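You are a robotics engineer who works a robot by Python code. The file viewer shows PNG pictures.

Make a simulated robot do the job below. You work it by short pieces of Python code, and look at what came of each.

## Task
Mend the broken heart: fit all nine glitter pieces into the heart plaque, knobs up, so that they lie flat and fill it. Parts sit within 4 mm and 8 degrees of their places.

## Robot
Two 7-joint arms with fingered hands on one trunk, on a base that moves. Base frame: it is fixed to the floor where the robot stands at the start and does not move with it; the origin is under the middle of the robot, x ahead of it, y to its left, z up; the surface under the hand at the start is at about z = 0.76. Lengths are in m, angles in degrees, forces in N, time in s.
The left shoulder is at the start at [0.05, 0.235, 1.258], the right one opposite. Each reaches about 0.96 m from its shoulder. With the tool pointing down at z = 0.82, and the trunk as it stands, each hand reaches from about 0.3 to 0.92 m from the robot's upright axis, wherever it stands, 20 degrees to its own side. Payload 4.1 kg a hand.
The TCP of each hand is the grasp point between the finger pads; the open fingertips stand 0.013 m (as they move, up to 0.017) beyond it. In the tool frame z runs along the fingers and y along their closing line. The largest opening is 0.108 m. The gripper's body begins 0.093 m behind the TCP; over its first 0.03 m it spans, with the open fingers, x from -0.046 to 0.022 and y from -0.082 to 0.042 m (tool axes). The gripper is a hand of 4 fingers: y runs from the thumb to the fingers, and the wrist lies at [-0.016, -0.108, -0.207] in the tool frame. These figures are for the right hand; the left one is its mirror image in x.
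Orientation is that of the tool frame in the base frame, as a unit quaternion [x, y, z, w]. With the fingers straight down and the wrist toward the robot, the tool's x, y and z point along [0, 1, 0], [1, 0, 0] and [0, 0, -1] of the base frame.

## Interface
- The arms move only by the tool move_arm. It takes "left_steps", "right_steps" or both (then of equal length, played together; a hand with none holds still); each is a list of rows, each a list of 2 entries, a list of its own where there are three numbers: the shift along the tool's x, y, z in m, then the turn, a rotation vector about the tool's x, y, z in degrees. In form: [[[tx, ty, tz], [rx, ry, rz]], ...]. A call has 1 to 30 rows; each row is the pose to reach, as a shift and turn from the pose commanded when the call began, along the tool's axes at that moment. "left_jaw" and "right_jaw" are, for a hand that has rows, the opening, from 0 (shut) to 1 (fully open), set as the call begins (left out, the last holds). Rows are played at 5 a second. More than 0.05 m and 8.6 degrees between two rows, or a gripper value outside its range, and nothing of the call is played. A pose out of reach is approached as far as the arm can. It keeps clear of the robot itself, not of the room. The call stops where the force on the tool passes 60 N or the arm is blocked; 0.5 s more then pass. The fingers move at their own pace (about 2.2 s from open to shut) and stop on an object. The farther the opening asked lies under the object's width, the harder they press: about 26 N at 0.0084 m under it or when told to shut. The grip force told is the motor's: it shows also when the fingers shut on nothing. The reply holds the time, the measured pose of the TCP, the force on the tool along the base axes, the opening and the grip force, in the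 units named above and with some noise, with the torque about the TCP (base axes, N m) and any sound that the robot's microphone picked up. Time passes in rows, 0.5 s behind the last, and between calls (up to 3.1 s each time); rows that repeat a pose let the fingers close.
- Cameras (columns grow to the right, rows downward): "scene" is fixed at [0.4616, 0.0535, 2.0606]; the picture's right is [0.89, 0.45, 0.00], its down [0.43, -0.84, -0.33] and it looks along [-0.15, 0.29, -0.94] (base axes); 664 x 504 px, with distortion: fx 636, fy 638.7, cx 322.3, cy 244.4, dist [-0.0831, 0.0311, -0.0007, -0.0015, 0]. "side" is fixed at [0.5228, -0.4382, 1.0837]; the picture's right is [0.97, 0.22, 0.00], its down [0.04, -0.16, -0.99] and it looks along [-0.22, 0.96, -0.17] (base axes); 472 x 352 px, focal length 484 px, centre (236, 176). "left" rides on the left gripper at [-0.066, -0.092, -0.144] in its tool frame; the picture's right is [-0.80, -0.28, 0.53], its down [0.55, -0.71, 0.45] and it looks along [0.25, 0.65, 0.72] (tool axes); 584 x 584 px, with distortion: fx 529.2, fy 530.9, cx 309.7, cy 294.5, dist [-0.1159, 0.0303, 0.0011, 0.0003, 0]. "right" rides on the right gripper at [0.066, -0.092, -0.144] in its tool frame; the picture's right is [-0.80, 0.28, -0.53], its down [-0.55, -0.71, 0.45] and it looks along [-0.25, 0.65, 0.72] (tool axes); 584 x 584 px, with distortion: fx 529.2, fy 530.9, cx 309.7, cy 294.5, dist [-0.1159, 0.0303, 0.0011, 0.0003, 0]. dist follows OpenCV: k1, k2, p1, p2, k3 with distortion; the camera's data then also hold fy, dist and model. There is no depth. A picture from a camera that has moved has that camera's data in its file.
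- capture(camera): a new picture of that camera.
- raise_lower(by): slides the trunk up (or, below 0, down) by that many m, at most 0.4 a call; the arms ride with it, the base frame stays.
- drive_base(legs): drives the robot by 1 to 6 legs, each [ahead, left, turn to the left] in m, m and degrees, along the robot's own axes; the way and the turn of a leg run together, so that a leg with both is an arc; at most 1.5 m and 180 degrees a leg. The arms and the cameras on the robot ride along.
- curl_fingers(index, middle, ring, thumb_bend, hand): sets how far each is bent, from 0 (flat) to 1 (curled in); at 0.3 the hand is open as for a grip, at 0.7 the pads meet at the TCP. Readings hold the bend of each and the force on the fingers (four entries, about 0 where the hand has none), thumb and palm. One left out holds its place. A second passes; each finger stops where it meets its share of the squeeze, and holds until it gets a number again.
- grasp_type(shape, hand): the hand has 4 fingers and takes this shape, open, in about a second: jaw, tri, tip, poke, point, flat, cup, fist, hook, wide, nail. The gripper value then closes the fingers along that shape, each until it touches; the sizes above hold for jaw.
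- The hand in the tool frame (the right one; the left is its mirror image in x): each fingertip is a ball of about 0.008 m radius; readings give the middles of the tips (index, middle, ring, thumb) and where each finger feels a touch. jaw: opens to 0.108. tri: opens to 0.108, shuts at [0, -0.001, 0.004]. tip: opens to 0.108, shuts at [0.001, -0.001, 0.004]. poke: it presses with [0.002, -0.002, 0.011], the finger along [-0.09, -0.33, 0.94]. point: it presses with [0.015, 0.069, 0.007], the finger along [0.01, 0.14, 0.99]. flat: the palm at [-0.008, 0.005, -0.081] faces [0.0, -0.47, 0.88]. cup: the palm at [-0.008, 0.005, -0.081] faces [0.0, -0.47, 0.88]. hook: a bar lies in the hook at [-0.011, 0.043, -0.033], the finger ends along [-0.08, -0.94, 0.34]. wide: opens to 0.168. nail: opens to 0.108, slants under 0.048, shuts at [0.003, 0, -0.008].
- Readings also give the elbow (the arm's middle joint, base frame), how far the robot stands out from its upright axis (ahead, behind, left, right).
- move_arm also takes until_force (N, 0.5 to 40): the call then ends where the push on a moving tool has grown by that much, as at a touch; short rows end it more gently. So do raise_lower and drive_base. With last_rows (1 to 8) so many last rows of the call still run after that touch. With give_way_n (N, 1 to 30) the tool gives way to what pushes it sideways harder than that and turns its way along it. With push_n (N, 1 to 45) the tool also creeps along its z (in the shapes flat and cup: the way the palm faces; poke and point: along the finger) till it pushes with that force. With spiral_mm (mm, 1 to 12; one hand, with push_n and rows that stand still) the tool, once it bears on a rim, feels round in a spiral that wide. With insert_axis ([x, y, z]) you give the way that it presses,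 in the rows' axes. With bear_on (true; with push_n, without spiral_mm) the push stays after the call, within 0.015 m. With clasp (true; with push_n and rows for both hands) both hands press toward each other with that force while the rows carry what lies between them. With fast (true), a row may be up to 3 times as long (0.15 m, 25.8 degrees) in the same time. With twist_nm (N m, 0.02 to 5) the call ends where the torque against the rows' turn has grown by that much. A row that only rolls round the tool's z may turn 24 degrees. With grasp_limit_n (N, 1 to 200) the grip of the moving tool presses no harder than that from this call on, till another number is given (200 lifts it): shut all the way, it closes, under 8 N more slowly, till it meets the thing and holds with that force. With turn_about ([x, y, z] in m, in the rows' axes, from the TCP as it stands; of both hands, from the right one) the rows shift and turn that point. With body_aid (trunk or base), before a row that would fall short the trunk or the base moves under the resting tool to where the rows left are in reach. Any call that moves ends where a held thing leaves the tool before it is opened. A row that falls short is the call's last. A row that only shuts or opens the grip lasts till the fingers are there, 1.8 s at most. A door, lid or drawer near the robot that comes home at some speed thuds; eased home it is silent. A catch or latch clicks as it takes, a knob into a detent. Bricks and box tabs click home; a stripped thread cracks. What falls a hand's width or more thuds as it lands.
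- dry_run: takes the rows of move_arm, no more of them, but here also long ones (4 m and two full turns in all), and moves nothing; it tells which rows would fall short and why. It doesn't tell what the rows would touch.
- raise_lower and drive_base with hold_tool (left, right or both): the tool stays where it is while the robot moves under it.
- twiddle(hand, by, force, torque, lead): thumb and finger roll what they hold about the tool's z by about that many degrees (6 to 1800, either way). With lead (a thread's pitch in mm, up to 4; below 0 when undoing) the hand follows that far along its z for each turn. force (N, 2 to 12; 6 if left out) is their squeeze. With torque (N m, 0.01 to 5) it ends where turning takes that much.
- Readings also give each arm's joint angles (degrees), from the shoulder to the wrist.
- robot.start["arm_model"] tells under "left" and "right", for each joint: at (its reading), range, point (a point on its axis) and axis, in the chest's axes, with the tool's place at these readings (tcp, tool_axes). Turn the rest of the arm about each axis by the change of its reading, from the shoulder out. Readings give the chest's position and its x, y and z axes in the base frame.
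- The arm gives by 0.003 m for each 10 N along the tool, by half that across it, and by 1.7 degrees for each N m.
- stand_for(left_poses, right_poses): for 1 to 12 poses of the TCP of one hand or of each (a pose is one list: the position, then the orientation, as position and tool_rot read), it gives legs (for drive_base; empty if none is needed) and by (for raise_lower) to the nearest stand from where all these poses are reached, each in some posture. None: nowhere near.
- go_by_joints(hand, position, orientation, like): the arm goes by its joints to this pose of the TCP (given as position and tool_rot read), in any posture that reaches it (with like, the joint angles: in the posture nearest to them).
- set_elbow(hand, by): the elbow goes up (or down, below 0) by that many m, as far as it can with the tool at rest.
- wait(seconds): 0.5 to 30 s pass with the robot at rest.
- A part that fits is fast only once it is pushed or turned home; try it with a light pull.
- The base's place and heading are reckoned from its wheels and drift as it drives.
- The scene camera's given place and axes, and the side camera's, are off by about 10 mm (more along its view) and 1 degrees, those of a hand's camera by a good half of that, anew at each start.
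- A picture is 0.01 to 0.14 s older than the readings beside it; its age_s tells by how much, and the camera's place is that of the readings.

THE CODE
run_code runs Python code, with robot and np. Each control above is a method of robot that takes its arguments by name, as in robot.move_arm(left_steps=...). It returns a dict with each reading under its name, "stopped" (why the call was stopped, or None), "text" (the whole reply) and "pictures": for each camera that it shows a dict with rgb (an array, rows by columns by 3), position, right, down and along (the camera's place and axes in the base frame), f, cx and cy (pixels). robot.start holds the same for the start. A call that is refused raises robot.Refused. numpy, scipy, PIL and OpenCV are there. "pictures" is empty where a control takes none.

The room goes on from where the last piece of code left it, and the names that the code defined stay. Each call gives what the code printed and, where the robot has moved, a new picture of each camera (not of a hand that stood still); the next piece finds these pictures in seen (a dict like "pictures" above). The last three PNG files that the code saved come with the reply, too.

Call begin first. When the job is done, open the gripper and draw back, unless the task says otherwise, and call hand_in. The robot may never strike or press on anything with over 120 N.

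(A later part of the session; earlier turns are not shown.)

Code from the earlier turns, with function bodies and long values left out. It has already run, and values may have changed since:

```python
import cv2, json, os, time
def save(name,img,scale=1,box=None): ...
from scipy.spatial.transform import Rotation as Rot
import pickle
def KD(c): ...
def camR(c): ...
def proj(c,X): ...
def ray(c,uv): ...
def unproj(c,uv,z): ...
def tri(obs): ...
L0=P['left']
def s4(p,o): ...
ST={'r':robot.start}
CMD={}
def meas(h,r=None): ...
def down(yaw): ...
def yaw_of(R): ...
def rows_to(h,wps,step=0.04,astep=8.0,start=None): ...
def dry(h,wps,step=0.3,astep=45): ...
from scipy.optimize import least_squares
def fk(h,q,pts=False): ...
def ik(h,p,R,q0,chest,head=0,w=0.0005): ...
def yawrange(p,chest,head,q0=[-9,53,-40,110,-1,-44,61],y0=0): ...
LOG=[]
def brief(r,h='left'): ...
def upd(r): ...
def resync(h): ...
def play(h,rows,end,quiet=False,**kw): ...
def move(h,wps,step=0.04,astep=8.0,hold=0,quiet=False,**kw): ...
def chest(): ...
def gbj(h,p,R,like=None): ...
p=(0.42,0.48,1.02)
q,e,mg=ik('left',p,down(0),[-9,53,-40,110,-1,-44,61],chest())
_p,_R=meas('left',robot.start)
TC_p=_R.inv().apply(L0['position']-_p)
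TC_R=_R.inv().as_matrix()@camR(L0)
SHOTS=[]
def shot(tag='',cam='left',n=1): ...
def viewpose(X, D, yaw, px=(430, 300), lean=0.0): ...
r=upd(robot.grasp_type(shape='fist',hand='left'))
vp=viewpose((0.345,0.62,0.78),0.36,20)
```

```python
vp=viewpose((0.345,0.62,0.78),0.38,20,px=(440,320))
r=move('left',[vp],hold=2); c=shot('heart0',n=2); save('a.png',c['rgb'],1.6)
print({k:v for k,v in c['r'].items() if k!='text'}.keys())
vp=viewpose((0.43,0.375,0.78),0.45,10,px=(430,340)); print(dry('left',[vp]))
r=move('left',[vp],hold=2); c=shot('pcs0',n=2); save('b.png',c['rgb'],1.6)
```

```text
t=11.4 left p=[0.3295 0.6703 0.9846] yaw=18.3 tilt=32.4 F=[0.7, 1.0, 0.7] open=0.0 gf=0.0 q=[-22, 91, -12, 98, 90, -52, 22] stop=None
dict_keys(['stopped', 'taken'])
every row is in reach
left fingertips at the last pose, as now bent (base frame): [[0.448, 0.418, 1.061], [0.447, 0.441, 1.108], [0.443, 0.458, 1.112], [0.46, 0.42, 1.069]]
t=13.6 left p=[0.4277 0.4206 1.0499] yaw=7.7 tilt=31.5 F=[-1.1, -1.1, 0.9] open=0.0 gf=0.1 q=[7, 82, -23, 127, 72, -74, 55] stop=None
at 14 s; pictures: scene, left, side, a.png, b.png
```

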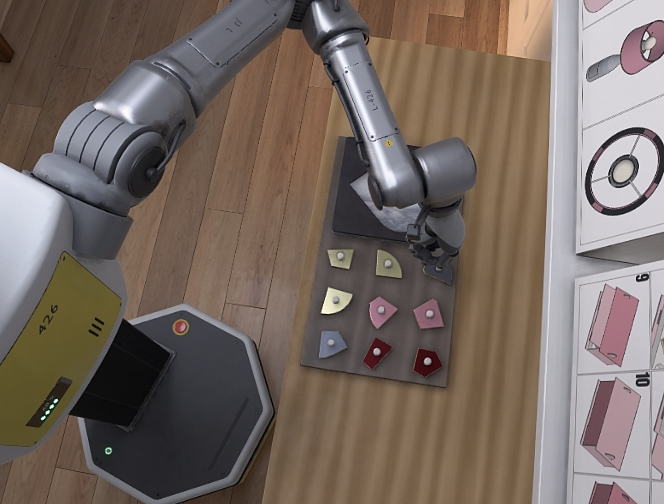

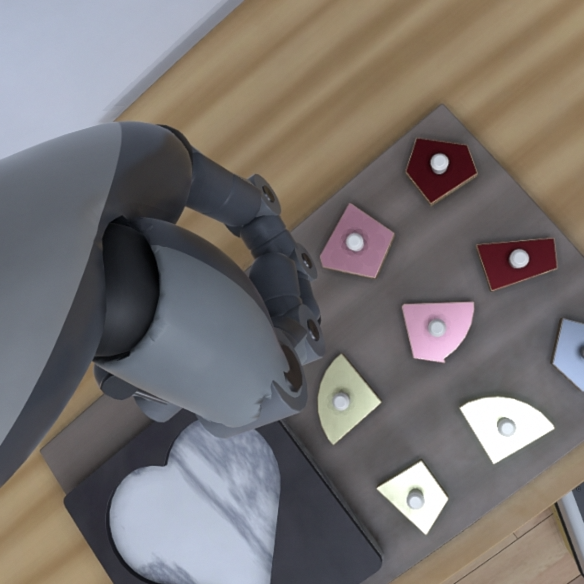

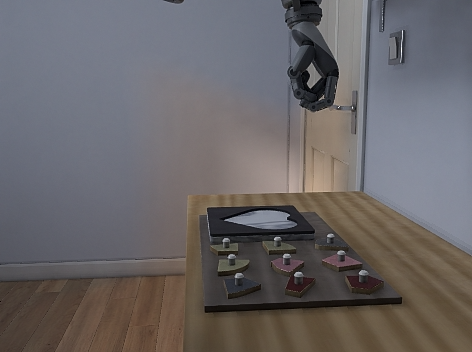

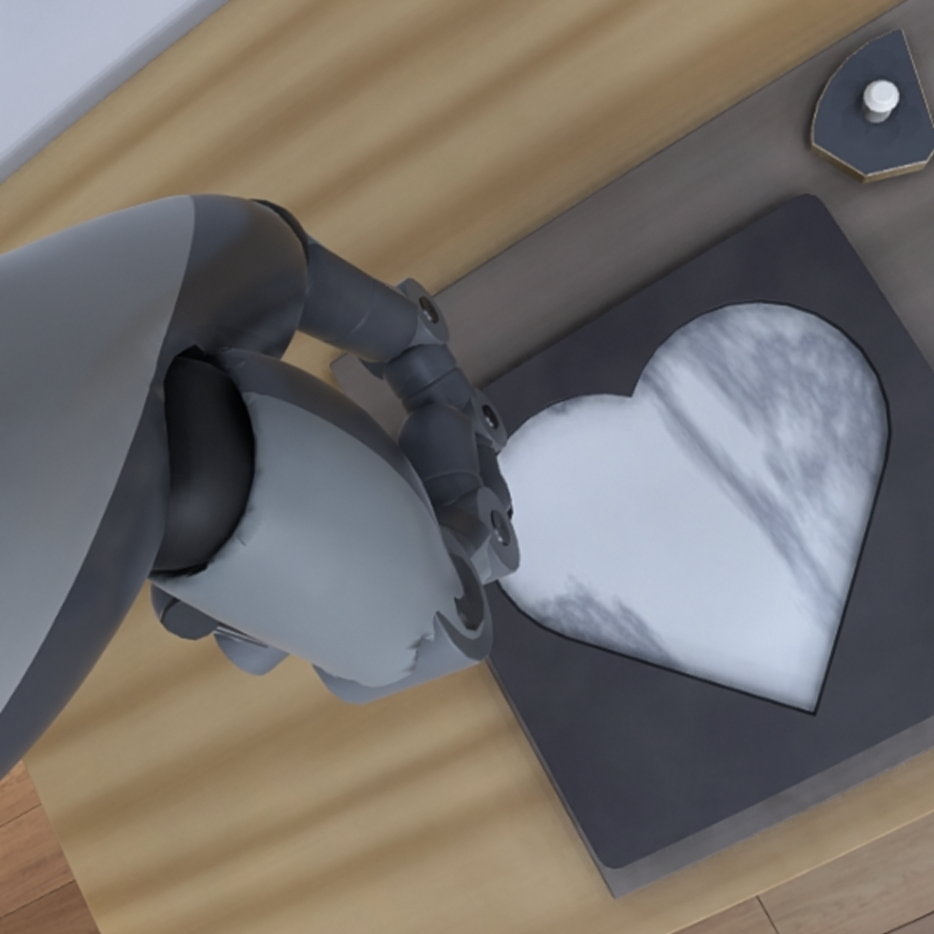

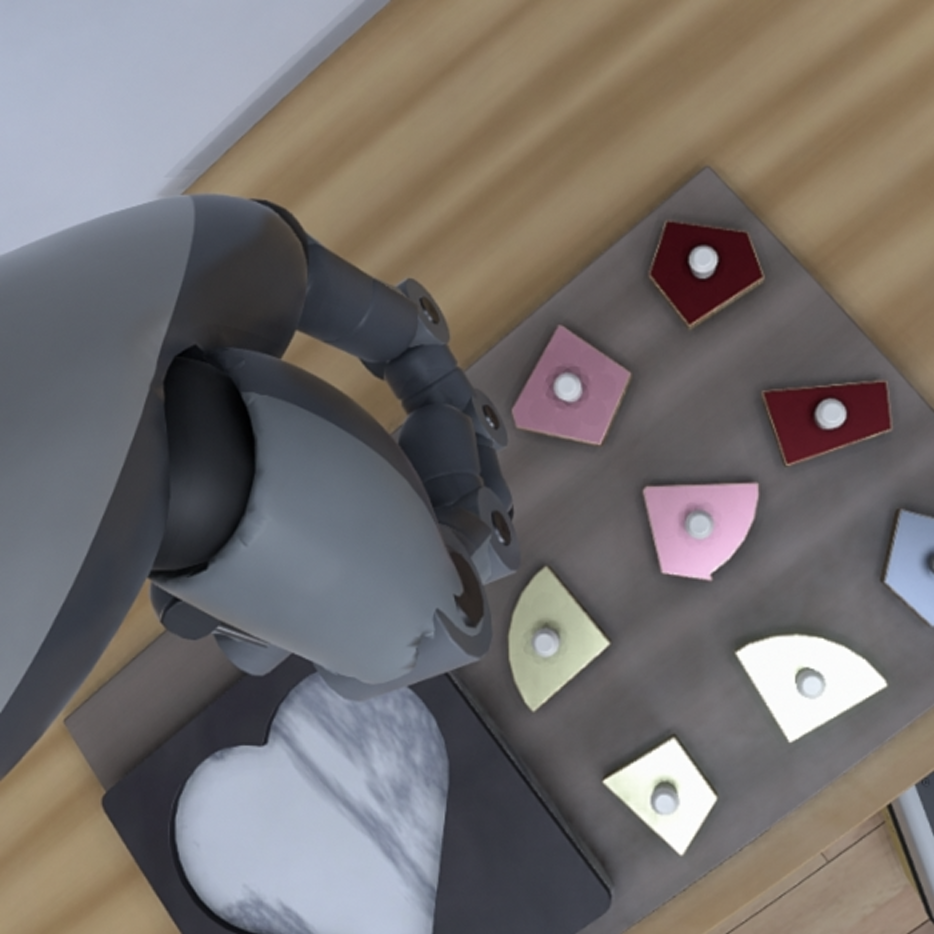

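```python
K0=np.array([[0.3064,0.428,0.81],[0.4015,0.456,0.81],[0.499,0.497,0.81],[0.3376,0.341,0.81],[0.4306,0.364,0.81],[0.521,0.401,0.81],[0.369,0.260,0.81],[0.4589,0.285,0.81],[0.5567,0.313,0.81]])
def montage(ims,cols,s=1):
    ims=[cv2.resize(i,None,fx=s,fy=s,interpolation=cv2.INTER_AREA if s<1 else cv2.INTER_CUBIC) if s!=1 else i for i in ims]
    while len(ims)%cols: ims.append(np.zeros_like(ims[0]))
    return np.vstack([np.hstack(ims[i:i+cols]) for i in range(0,len(ims),cols)])
ims=[]
for i,yaw in [(8,0),(5,20),(2,40),(1,40),(4,20),(7,0),(6,-10),(3,-10),(0,0)]:
    vp=viewpose((K0[i,0],K0[i,1],0.78),0.28,yaw,px=(440,330))
    t=dry('left',[vp])
    if not t.startswith('every'): print(i,t); continue
    move('left',[vp],hold=3); c=shot(f'close{i}',n=2); ims.append(c['rgb'])
save('a.png',montage(ims,3,0.75))
```

```text
t=16.2 left p=[0.5581 0.3618 0.8812] yaw=-1.7 tilt=31.7 F=[0.2, -0.1, 0.1] open=0.0 gf=0.0 q=[28, 51, -44, 92, 57, -73, 37] stop=None
t=18.0 left p=[0.5076 0.4482 0.8824] yaw=18.1 tilt=31.7 F=[0.4, 0.7, -0.6] open=0.0 gf=0.1 q=[16, 60, -36, 96, 58, -69, 50] stop=None
t=20.2 left p=[0.4673 0.5359 0.8823] yaw=38.3 tilt=31.8 F=[0.2, 0.1, 0.4] open=0.0 gf=0.0 q=[6, 65, -28, 94, 60, -65, 60] stop=None
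t=21.5 left p=[0.3708 0.4964 0.882 ] yaw=38.4 tilt=31.7 F=[-0.4, -0.8, -0.3] open=0.0 gf=0.1 q=[-11, 70, -25, 112, 52, -61, 72] stop=None
t=23.1 left p=[0.4151 0.412  0.8831] yaw=18.6 tilt=31.6 F=[1.0, 0.2, -0.1] open=0.0 gf=0.0 q=[3, 64, -35, 114, 50, -68, 61] stop=None
t=25.2 left p=[0.4619 0.3351 0.8844] yaw=-1.6 tilt=31.4 F=[-0.2, 0.2, -0.9] open=0.0 gf=0.0 q=[16, 57, -43, 112, 50, -73, 48] stop=None
t=26.7 left p=[0.3798 0.3079 0.8831] yaw=-11.6 tilt=31.5 F=[0.2, -1.1, -1.1] open=0.0 gf=0.1 q=[9, 60, -46, 124, 44, -73, 47] stop=None
t=28.1 left p=[0.3468 0.3882 0.8833] yaw=-11.6 tilt=31.5 F=[0.2, -0.4, -0.4] open=0.0 gf=0.1 q=[0, 70, -42, 123, 48, -63, 40] stop=None
t=30.2 left p=[0.3088 0.4781 0.8823] yaw=-1.6 tilt=31.6 F=[-0.2, 0.0, -0.3] open=0.0 gf=0.1 q=[-10, 80, -36, 119, 54, -49, 41] stop=None
at 30 s; pictures: scene, left, side, a.png
```

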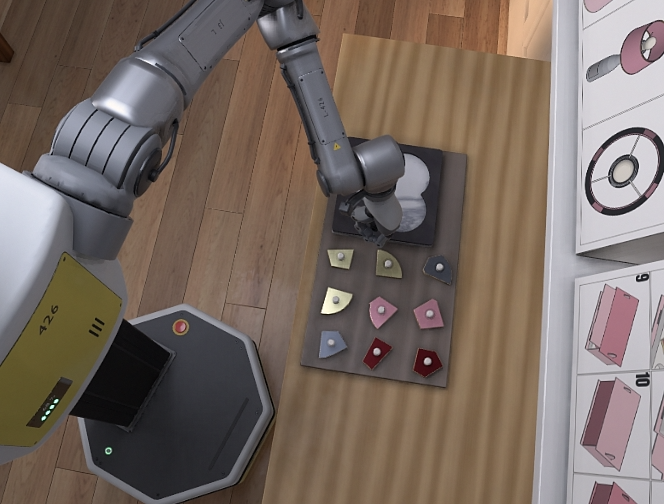

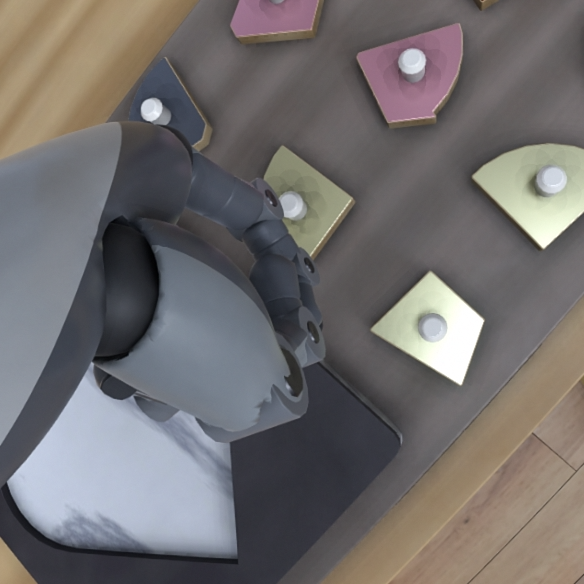

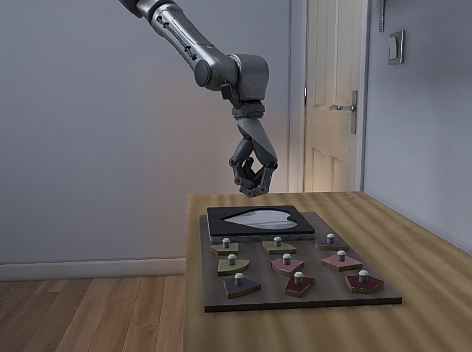

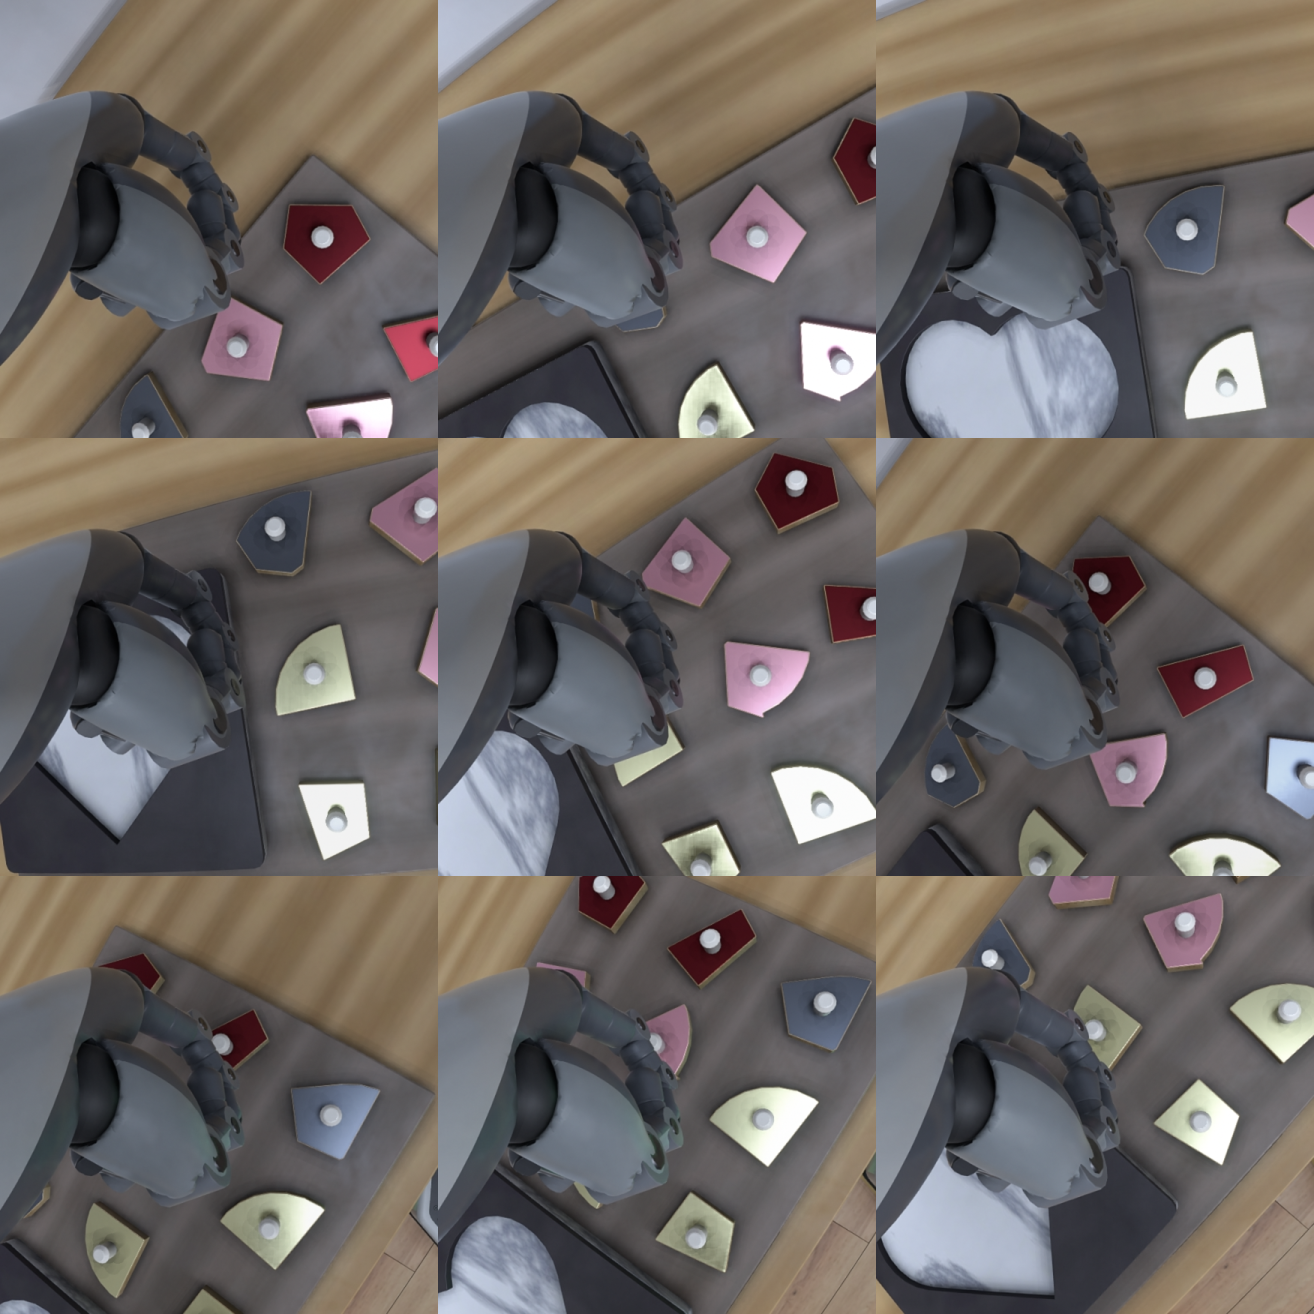

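```python
ims=[]
def tryview(vp,tag):
    t=dry('left',[vp])
    if not t.startswith('every'): print(tag,t[:200]); return None
    rows=rows_to('left',[vp])
    move('left',[vp],hold=min(3,30-len(rows))); c=shot(tag,n=2); ims.append(c['rgb']); return c
HC=np.array([0.345,0.615,0.78])
tryview(viewpose(HC,0.42,-20,px=(450,300)),'heart1')
tryview(viewpose(HC,0.40,50,px=(440,400)),'heart2')
tryview(viewpose(HC,0.42,90,px=(450,400),lean=0.4),'heart3')
tryview(viewpose(HC,0.40,40,px=(450,380),lean=1),'heart4')
tryview(viewpose(HC,0.40,-10,px=(450,380),lean=1),'heart5')
tryview(viewpose(HC,0.40,-50,px=(450,380),lean=1),'heart6')
save('a.png',montage(ims,3,0.75))
```

```text
t=32.3 left p=[0.3617 0.6682 1.0237] yaw=-20.8 tilt=33.2 F=[-0.6, -0.1, -0.2] open=0.0 gf=0.1 q=[0, 98, -30, 100, 97, -56, -14] stop=None
t=35.2 left p=[0.3295 0.6571 1.0014] yaw=48.0 tilt=26.7 F=[0.1, 0.0, -0.7] open=0.0 gf=0.1 q=[-20, 111, -38, 110, 77, -16, 78] stop=None
t=37.2 left p=[0.3178 0.5969 1.0259] yaw=89.4 tilt=15.4 F=[0.5, -0.5, -1.1] open=0.0 gf=0.1 q=[-15, 115, -45, 131, 38, -45, 157] stop=None
t=39.3 left p=[0.27   0.5749 0.9924] yaw=39.8 tilt=0.1 F=[-0.1, -0.8, -0.7] open=0.0 gf=0.0 q=[-23, 112, -57, 126, -26, -44, 157] stop=None
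heart5 left hand would fall short: row 1, 2 (row 1: joint 3, 7 at its end (1 is at the shoulder); short by 0.004 m and 2.0 degrees; another posture of the arm reaches the last pose; with body_aid the robot l
heart6 left hand would fall short: row 1, 2, 3 (row 1: joint 7 at its end (1 is at the shoulder); short by 0.014 m and 11.0 degrees; another posture of the arm reaches the last pose; with body_aid the robot
at 39 s; pictures: scene, left, side, a.png
```

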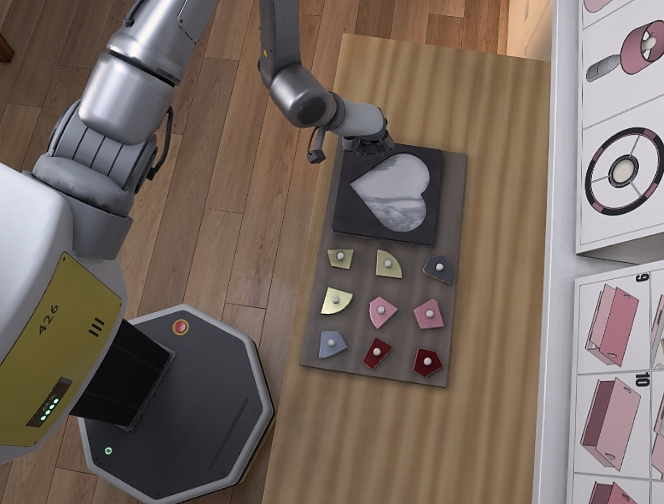

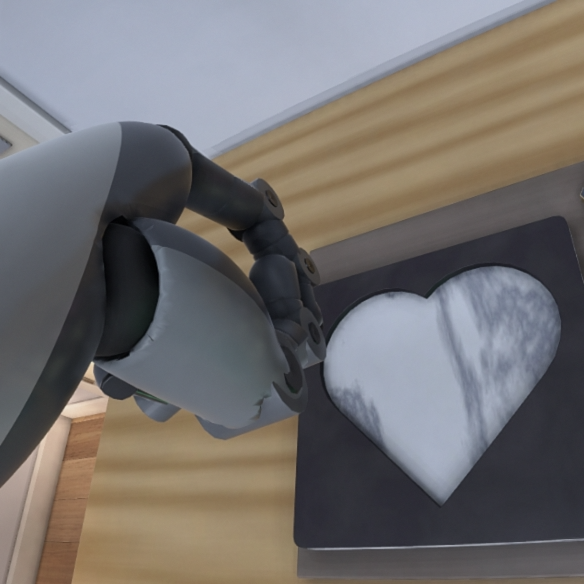

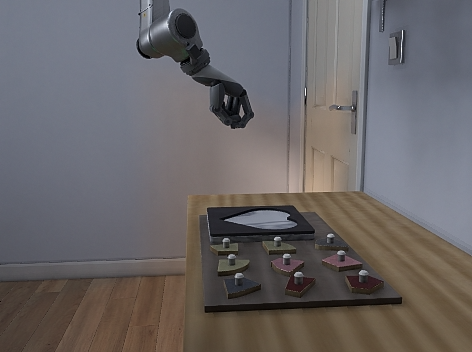

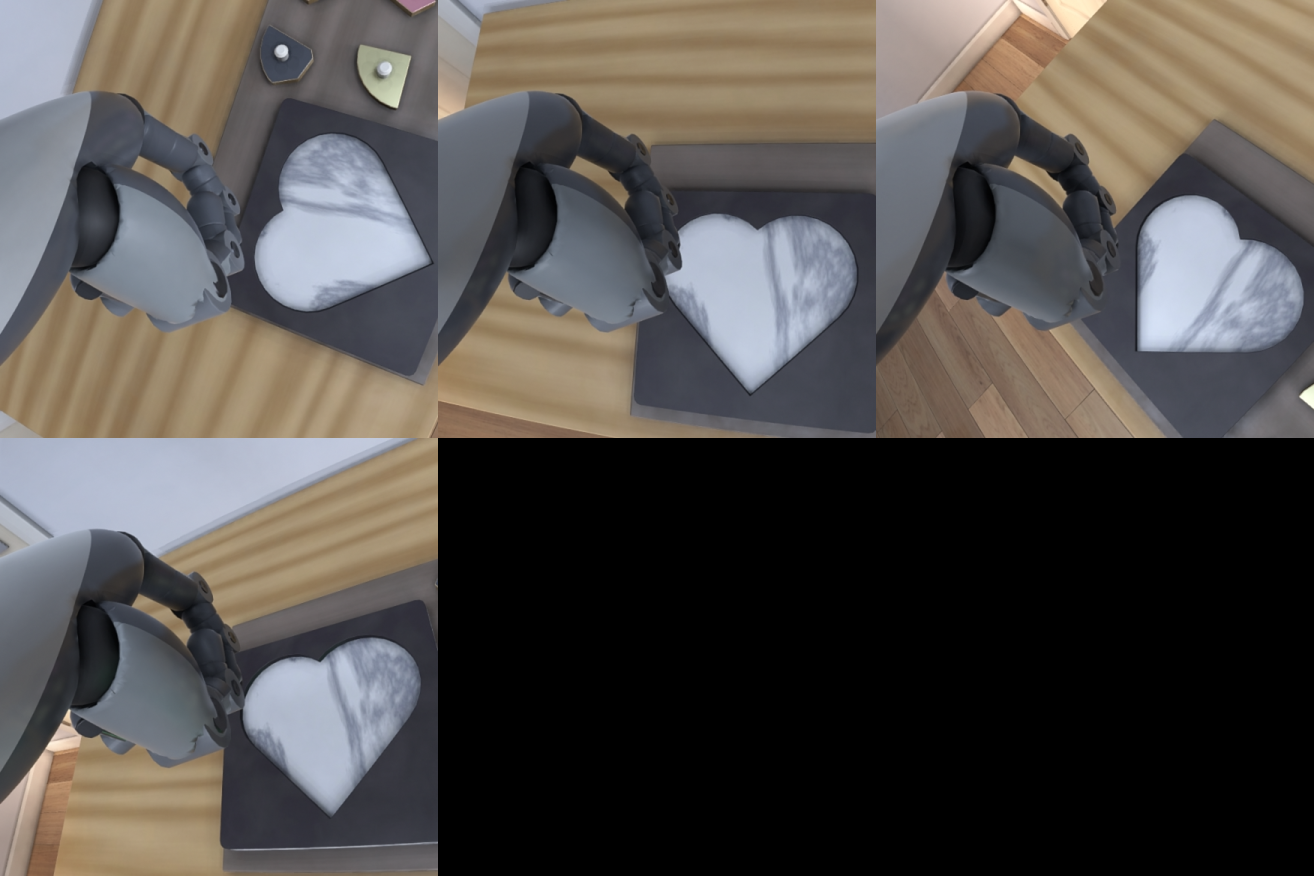

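```python
ims=[]
p=(0.40,0.45,0.93)
q,e,mg=ik('left',p,down(0),[-9,53,-40,110,-1,-44,61],chest()); print(q.round(),e,mg)
r=gbj('left',p,down(0),q)
PC=np.array([0.44,0.385,0.78])
for yaw,D in [(0,0.33),(-40,0.33),(-80,0.33),(-40,0.28),(35,0.33),(70,0.33),(100,0.33)]:
    tryview(viewpose(PC,D,yaw,px=(450,360),lean=1),f'down{yaw}')
save('a.png',montage(ims,3,0.75))
```

```text
[-23.  66. -21. 124.  15. -43.  52.] 1.5677390516934554e-05 20.339180396080522
t=41.7 left p=[0.4002 0.4498 0.9305] yaw=0.0 tilt=0.1 F=[-0.6, -0.3, -0.3] open=0.0 gf=0.0 q=[-23, 65, -20, 124, 15, -43, 52] stop=None
t=43.1 left p=[0.3781 0.4166 0.9261] yaw=0.0 tilt=0.1 F=[-0.6, 0.3, 0.2] open=0.0 gf=0.1 q=[-25, 62, -22, 128, 9, -47, 53] stop=None
t=45.1 left p=[0.414  0.4501 0.9238] yaw=-39.8 tilt=0.1 F=[-1.1, 0.0, 0.0] open=0.0 gf=0.0 q=[6, 89, -59, 117, 47, -8, 14] stop=None
t=47.2 left p=[0.4599 0.4519 0.9243] yaw=-80.1 tilt=0.3 F=[0.1, -0.5, -0.2] open=0.0 gf=0.0 q=[34, 82, -66, 98, 126, -43, -84] stop=None
t=49.5 left p=[0.4345 0.4378 0.8804] yaw=-40.1 tilt=0.0 F=[0.7, -0.2, 1.2] open=0.0 gf=0.2 q=[65, 79, -126, 111, 124, 14, -47] stop=None
down35 left hand would fall short: row 2 (row 2: joint 3, 5 at its end (1 is at the shoulder); short by 0.045 m and 34.0 degrees; another posture of the arm reaches the last pose; with body_aid the robot loo
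down70 left hand would fall short: row 2, 3 (row 2: joint 3, 5 at its end (1 is at the shoulder); short by 0.037 m and 33.0 degrees; another posture of the arm reaches the last pose; with body_aid the robot 
down100 left hand would fall short: row 2, 3, 4 (row 2: joint 3, 5 at its end (1 is at the shoulder); short by 0.029 m and 31.0 degrees; another posture of the arm reaches the last pose; with body_aid the rob
at 50 s; pictures: scene, left, side, a.png
```

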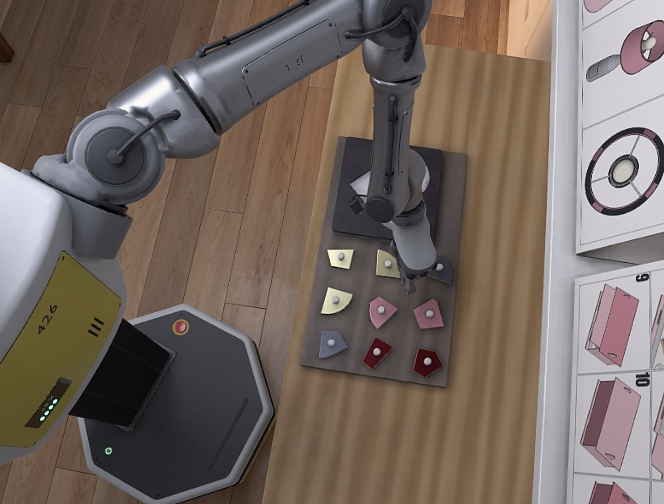

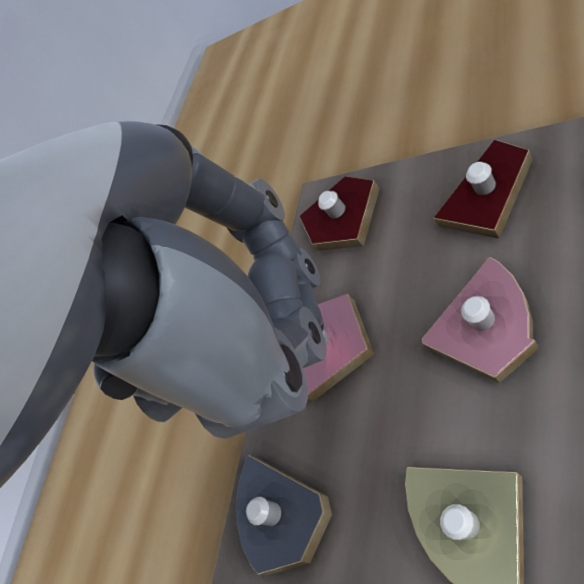

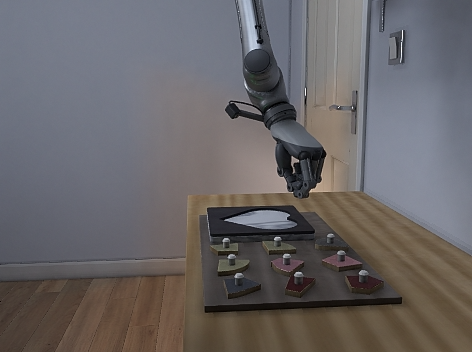

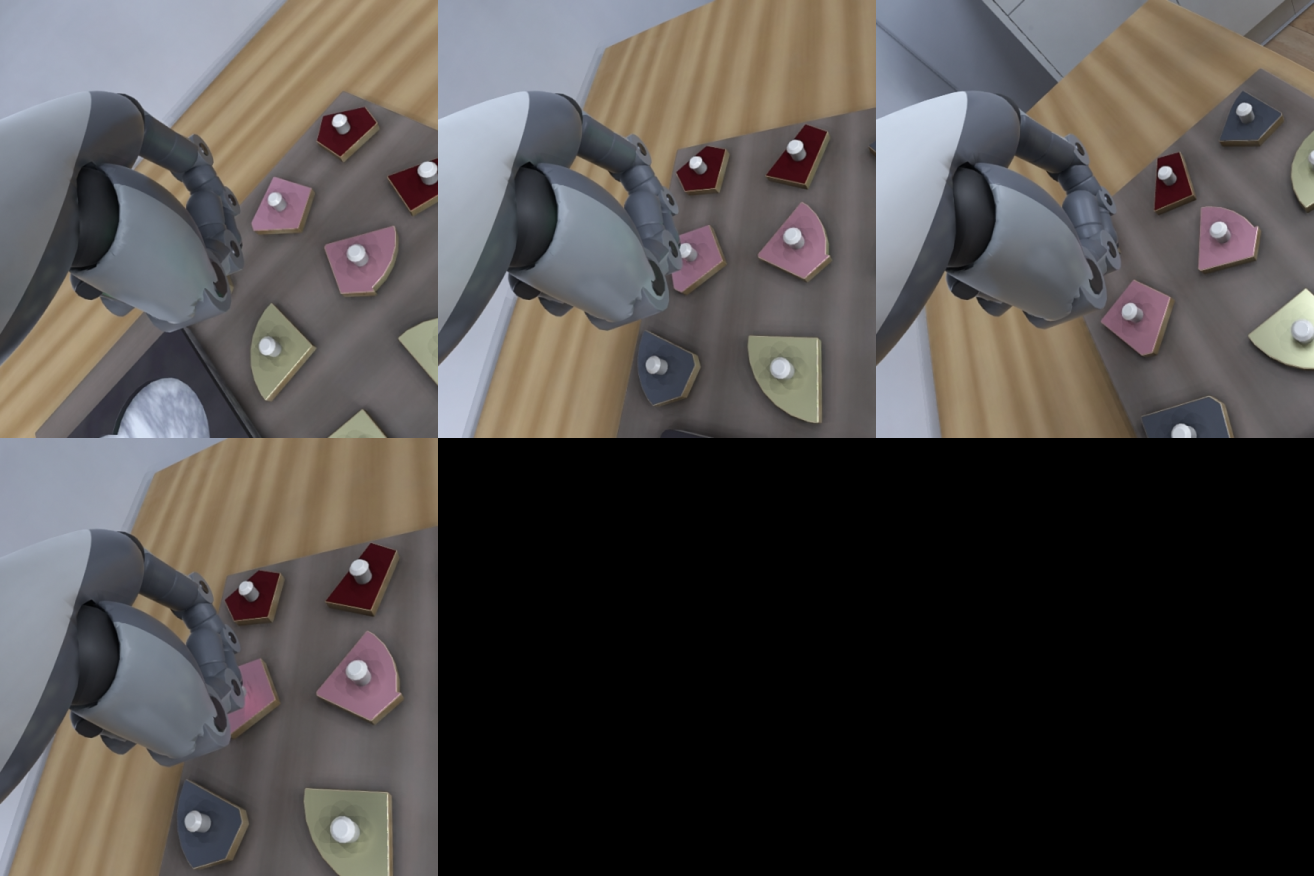

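```python
ims=[]
move('left',[((0.43,0.44,0.97),down(-40))])
p=(0.40,0.45,0.97)
q,e,mg=ik('left',p,down(10),[-9,53,-40,110,-1,-44,61],chest()); print(q.round(),e,mg)
r=gbj('left',p,down(10),q)
for yaw,D in [(35,0.33),(70,0.33),(100,0.33)]:
    tryview(viewpose(PC,D,yaw,px=(450,360),lean=1),f'down{yaw}')
if ims: save('a.png',montage(ims,3,0.75))
```

```text
t=50.8 left p=[0.4289 0.4385 0.9678] yaw=-40.1 tilt=0.1 F=[-0.7, -0.1, 0.5] open=0.0 gf=0.1 q=[86, 88, -139, 120, 134, 9, -54] stop=None
[-22.  70. -22. 129.  11. -51.  68.] 2.6317723167180008e-05 15.203796088480999
t=54.7 left p=[0.3997 0.4501 0.9697] yaw=10.1 tilt=0.1 F=[1.0, -0.7, -0.1] open=0.0 gf=0.2 q=[-23, 69, -20, 130, 11, -52, 67] stop=None
t=56.2 left p=[0.3724 0.3753 0.9256] yaw=35.1 tilt=0.1 F=[0.1, -0.2, -0.1] open=0.0 gf=0.0 q=[-18, 46, -31, 131, -10, -81, 81] stop=None
t=58.8 left p=[0.3898 0.3391 0.9239] yaw=69.9 tilt=0.0 F=[0.3, -0.4, -0.1] open=0.0 gf=0.0 q=[-8, 26, -31, 124, -20, -111, 96] stop=None
t=60.3 left p=[0.4199 0.3189 0.9251] yaw=99.8 tilt=0.2 F=[1.2, 0.2, 0.0] open=0.0 gf=0.0 q=[1, -4, -9, 107, -43, -115, 93] stop=None
at 60 s; pictures: scene, left, side, a.png
```

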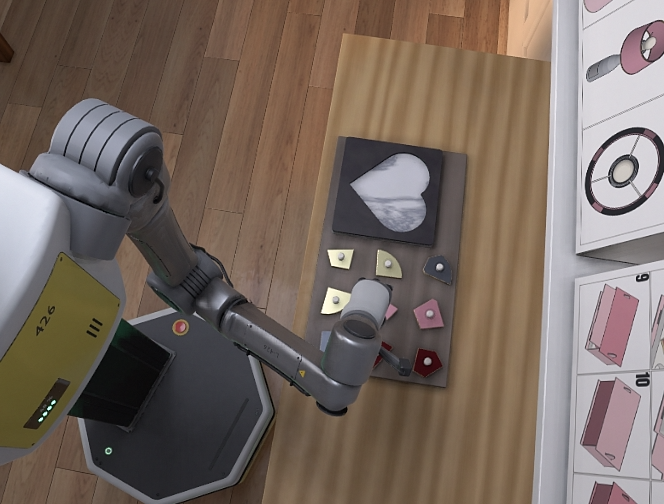

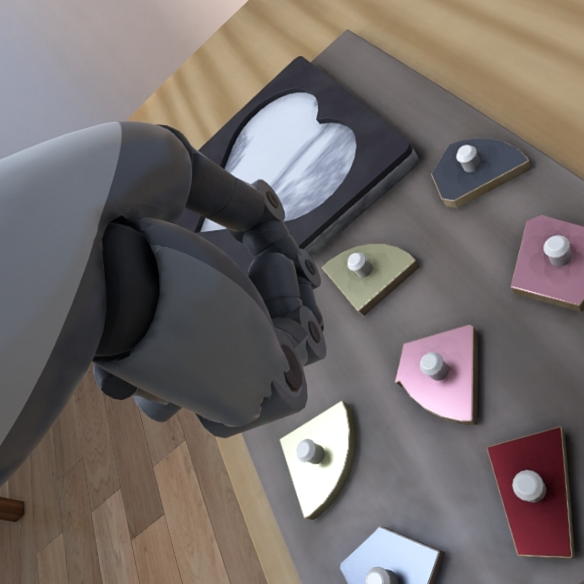

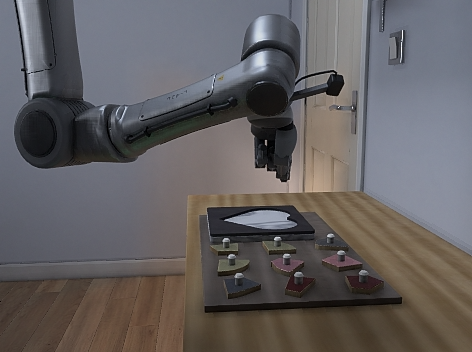

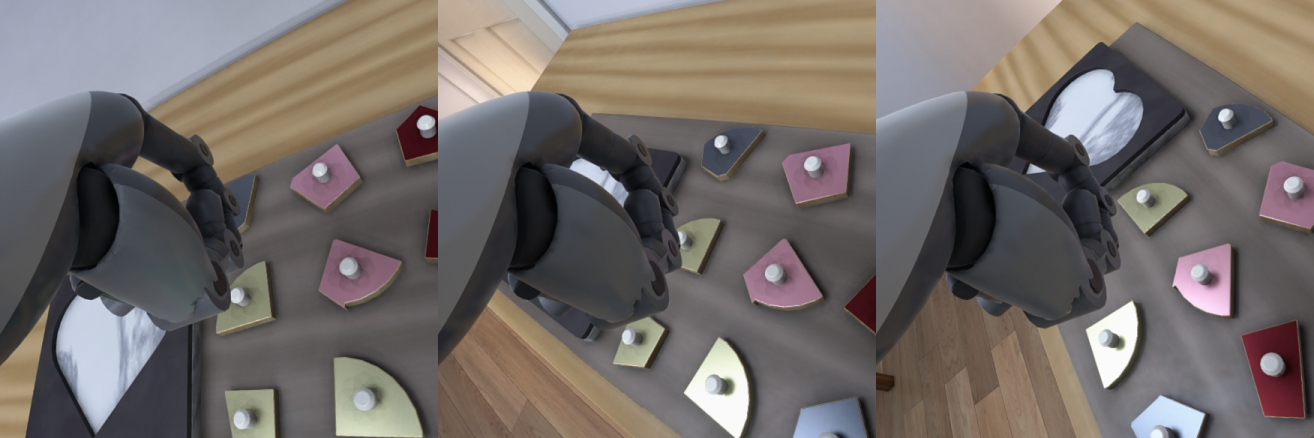

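```python
pickle.dump(SHOTS,open('shots.pkl','wb'))
def rect(c,cx,cy,z,half,ppm,img=None):
    # top view: image right = +x, image up = +y
    n=int(round(2*half*1000*ppm)); g=(np.arange(n)-(n-1)/2)/(1000*ppm)
    X,Y=np.meshgrid(cx+g,cy-g); uv=proj(c,np.stack([X,Y,np.full_like(X,z)],-1)).astype(np.float32)
    return cv2.remap(c['rgb'] if img is None else img,uv[...,0],uv[...,1],cv2.INTER_CUBIC)
def byTag(t): return [c for c in SHOTS if c['tag']==t][-1]
ims=[rect(byTag(f'close{i}'),K0[i,0],K0[i,1],0.79,0.05,4) for i in range(9)]
save('a.png',montage(ims,3))
print([c['tag'] for c in SHOTS])
```

```text
['heart0', 'pcs0', 'close8', 'close5', 'close2', 'close1', 'close4', 'close7', 'close6', 'close3', 'close0', 'heart1', 'heart2', 'heart3', 'heart4', 'down0', 'down-40', 'down-80', 'down-40', 'down35', 'down70', 'down100']
at 60 s; pictures: a.png
```

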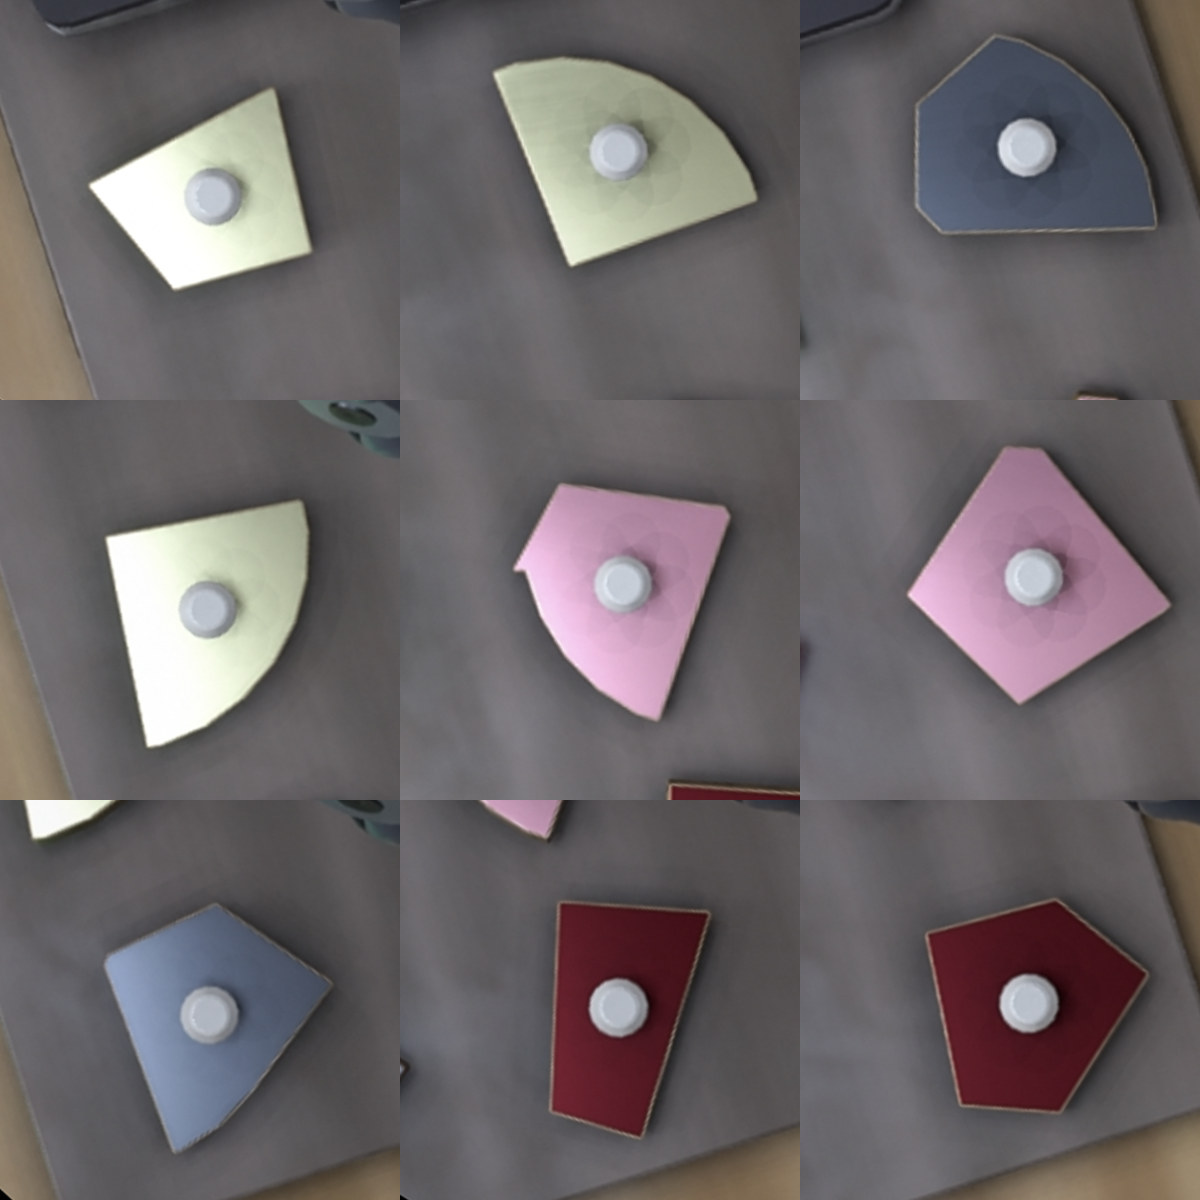

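```python
from scipy import ndimage as ndi
from scipy.signal import fftconvolve
DEL=np.zeros(6)   # camera mount correction: shift (cam axes), rotvec (cam axes)
def corr(c,d=None,extra=None):
    d=DEL if d is None else d
    R=camR(c); o=dict(c); o['position']=c['position']+R@d[:3]; R2=R@cv2.Rodrigues(np.array(d[3:6],float))[0]
    if extra is not None:
        o['position']=o['position']+extra[:3]; R2=cv2.Rodrigues(np.array(extra[3:6],float))[0]@R2
    o['right'],o['down'],o['along']=R2.T; return o
FIST=np.zeros((584,584),np.uint8)
cv2.fillPoly(FIST,[np.array([(0,145),(110,112),(175,115),(200,145),(275,175),(295,225),(325,255),(335,350),(315,380),(312,418),(225,447),(190,428),(150,430),(95,400),(0,500)])],1)
def vis(c,X,mask=FIST,m=6):
    uv=proj(c,X); ok=(uv[...,0]>m)&(uv[...,0]<584-m)&(uv[...,1]>m)&(uv[...,1]<584-m)
    ui=np.clip(uv.round().astype(int),0,583)
    return ok&(mask[ui[...,1],ui[...,0]]==0)
def find_cap(c,X,half=0.022,ppm=4,rad=7.0):
    im=rect(c,X[0],X[1],X[2],half,ppm).astype(np.float32)
    im=cv2.GaussianBlur(im,(0,0),1.2)
    gx=cv2.Sobel(im,cv2.CV_32F,1,0); gy=cv2.Sobel(im,cv2.CV_32F,0,1)
    n=im.shape[0]; acc=np.zeros((n,n),np.float32)
    for a in np.arange(0,2*np.pi,np.pi/24):
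        g=np.linalg.norm(gx*np.cos(a)+gy*np.sin(a),axis=2); t=np.linalg.norm(-gx*np.sin(a)+gy*np.cos(a),axis=2)
        g=np.sqrt(np.clip(g-t,0,None))
        M=np.float32([[1,0,-rad*ppm*np.cos(a)],[0,1,-rad*ppm*np.sin(a)]]); acc+=cv2.warpAffine(g,M,(n,n))
    sat=im.max(2)-im.min(2); wh=cv2.GaussianBlur(((sat<30)&(im.mean(2)>120)).astype(np.float32),(0,0),2.5*ppm)
    acc=cv2.GaussianBlur(acc,(0,0),1)*(0.3+wh)
    iy,ix=np.unravel_index(acc.argmax(),acc.shape)
    return np.array([X[0]+(ix-(n-1)/2)/ppm/1000,X[1]-(iy-(n-1)/2)/ppm/1000,X[2]]),im,(ix,iy)
K1=K0.copy()
for i,(u,v) in enumerate([(213,196),(219,151),(226,147),(207,209),(223,184),(233,177),(209,215),(219,207),(228,203)]):
    K1[i,0]+=(u-199.5)/4000; K1[i,1]-=(v-199.5)/4000
K1[:,2]=0.808
def detect_all(K,half):
    obs=[];ims=[]
    for j,c0 in enumerate(SHOTS):
        c=corr(c0)
        for i in range(9):
            ring=K[i]+0.011*np.c_[np.cos(np.arange(8)*np.pi/4),np.sin(np.arange(8)*np.pi/4),np.zeros(8)]
            if not vis(c,ring).all() or np.linalg.norm(K[i]-c['position'])>0.5: continue
            X,im,(ix,iy)=find_cap(c,K[i],half)
            obs.append((j,i,proj(c,X))); im=im.astype(np.uint8).copy(); cv2.circle(im,(int(ix),int(iy)),28,(0,255,0),1); ims.append(im)
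    return obs,ims
obs,ims=detect_all(K1,0.022); print(len(obs)); save('a.png',montage(ims,10,0.75))
def solve0(obs,K):
    def f(x):
        cs={j:corr(SHOTS[j],x[:6]) for j in set(o[0] for o in obs)}
        Kx=np.c_[x[7:].reshape(9,2),np.full(9,x[6])]
        return np.concatenate([proj(cs[j],Kx[i])-uv for j,i,uv in obs])
    s=least_squares(f,np.r_[DEL,K[0,2],K[:,:2].ravel()],loss='soft_l1',f_scale=1.0,x_scale=0.001)
    return s
s=solve0(obs,K1); print(s.x[:3],np.degrees(s.x[3:6]),s.x[6]); e=np.linalg.norm(s.fun.reshape(-1,2),axis=1); print(np.median(e),np.sort(e)[-10:])
```

```text
65
[-0.00146708  0.00531612 -0.01191195] [-0.9619974  -0.43013028 -0.02986665] 0.7935419092880412
1.203221997300817 [ 2.32858865  2.32965151  2.35834529  2.50016195  2.51043956  2.58912159
  2.94972826  3.65390466  4.09664106 29.98110606]
at 60 s; pictures: a.png
```

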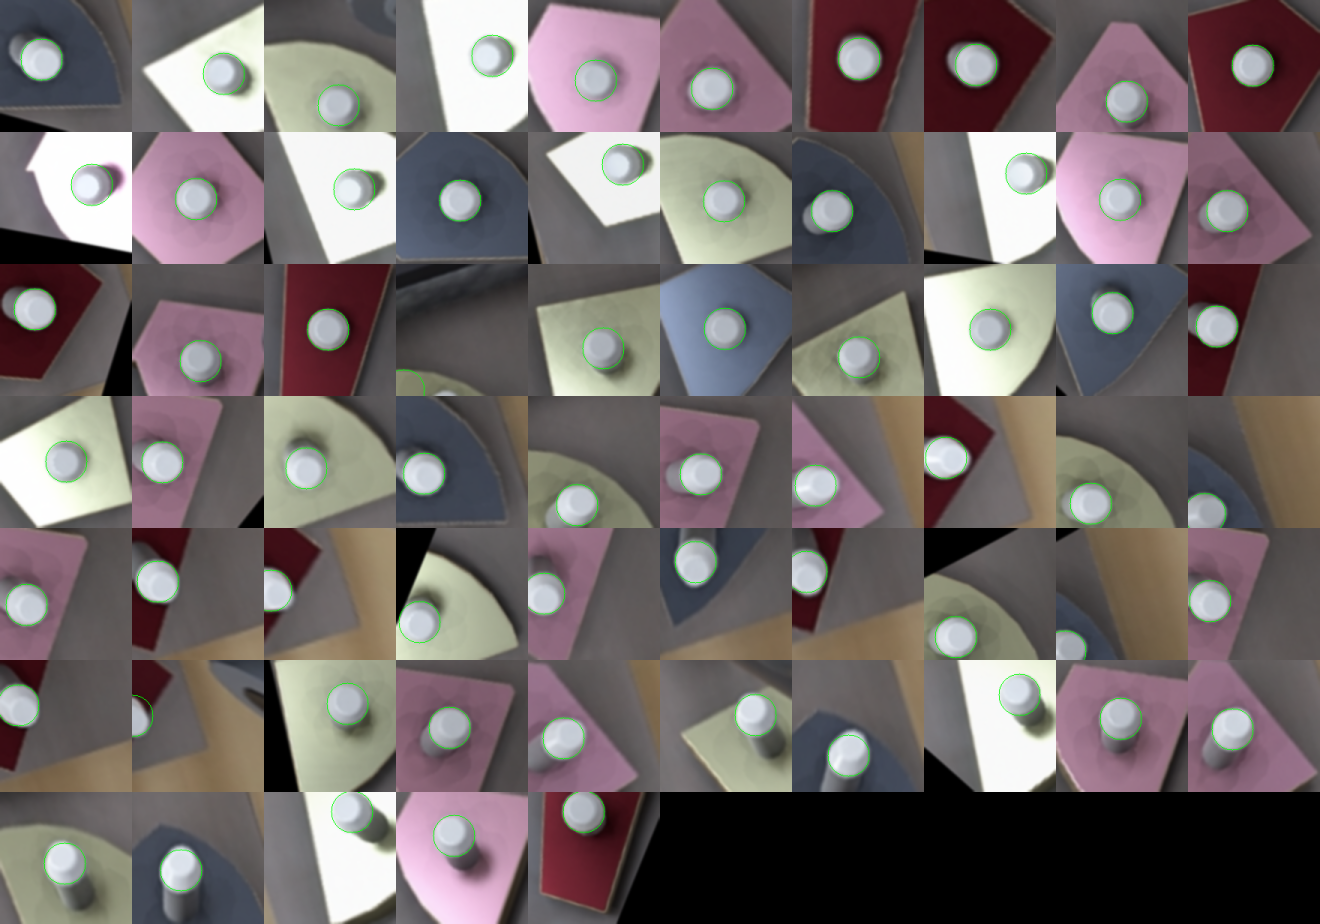

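```python
for it in range(2):
    DEL=s.x[:6].copy(); K1=np.c_[s.x[7:].reshape(9,2),np.full(9,s.x[6])]
    obs,ims=detect_all(K1,0.014)
    s=solve0(obs,K1); e=np.linalg.norm(s.fun.reshape(-1,2),axis=1)
    print(len(obs),s.x[:3],np.degrees(s.x[3:6]),s.x[6],np.median(e),np.sort(e)[-5:])
DEL=s.x[:6].copy(); K1=np.c_[s.x[7:].reshape(9,2),np.full(9,s.x[6])]; print(K1.round(4))
res=s.fun.reshape(-1,2)
for j in sorted(set(o[0] for o in obs)):
    m=[k for k,o in enumerate(obs) if o[0]==j]; print(SHOTS[j]['tag'],len(m),res[m].mean(0).round(1),res[m].std(0).round(1))
save('a.png',montage(ims,11,1))
```

```text
68 [-0.00170473  0.00672331 -0.0107025 ] [-0.80189525 -0.3182587  -0.16436944] 0.7932062271882485 1.2732401147660728 [2.74665993 3.35924331 3.60356361 3.60817345 3.68448064]
67 [-0.00181011  0.00659999 -0.01068295] [-0.81910831 -0.2983889  -0.15402157] 0.7931946358276094 1.332578630069655 [2.76222301 3.14497384 3.40916346 3.47480021 3.83249455]
[[0.2991 0.4359 0.7932]
 [0.3951 0.467  0.7932]
 [0.4953 0.5099 0.7932]
 [0.3323 0.3467 0.7932]
 [0.4257 0.3706 0.7932]
 [0.5183 0.4093 0.7932]
 [0.3641 0.2631 0.7932]
 [0.4548 0.2887 0.7932]
 [0.5545 0.3181 0.7932]]
heart0 1 [0.5 1. ] [0. 0.]
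pcs0 7 [-1.7  0.5] [1.2 0.6]
close8 2 [0.6 0.4] [0.3 0.3]
close5 2 [1. 1.] [0.1 0. ]
close2 2 [-0.8 -0.9] [0.2 0.1]
close1 3 [0.9 0.1] [0.5 0.6]
close4 4 [ 0.3 -0. ] [0.1 0.2]
close7 3 [ 1.  -0.8] [0.6 0.3]
close6 3 [ 0.5 -2. ] [0.8 0.4]
close3 4 [-1.4  0.3] [0.5 0.8]
close0 3 [-0.8  2.8] [0.5 0.7]
heart1 2 [ 1.7 -0.7] [0.1 0. ]
down0 4 [-0.4 -0.6] [0.3 0.3]
down-40 5 [0.5 0.4] [0.2 0.4]
down-80 4 [ 1.1 -0.3] [0.2 0.1]
down-40 5 [-2.1 -0.2] [0.6 0.6]
down35 3 [ 1.1 -0.8] [0.4 0.3]
down70 4 [-2.1  0.8] [0.2 0.7]
down100 6 [0.4 0. ] [0.3 0.4]
at 60 s; pictures: a.png
```

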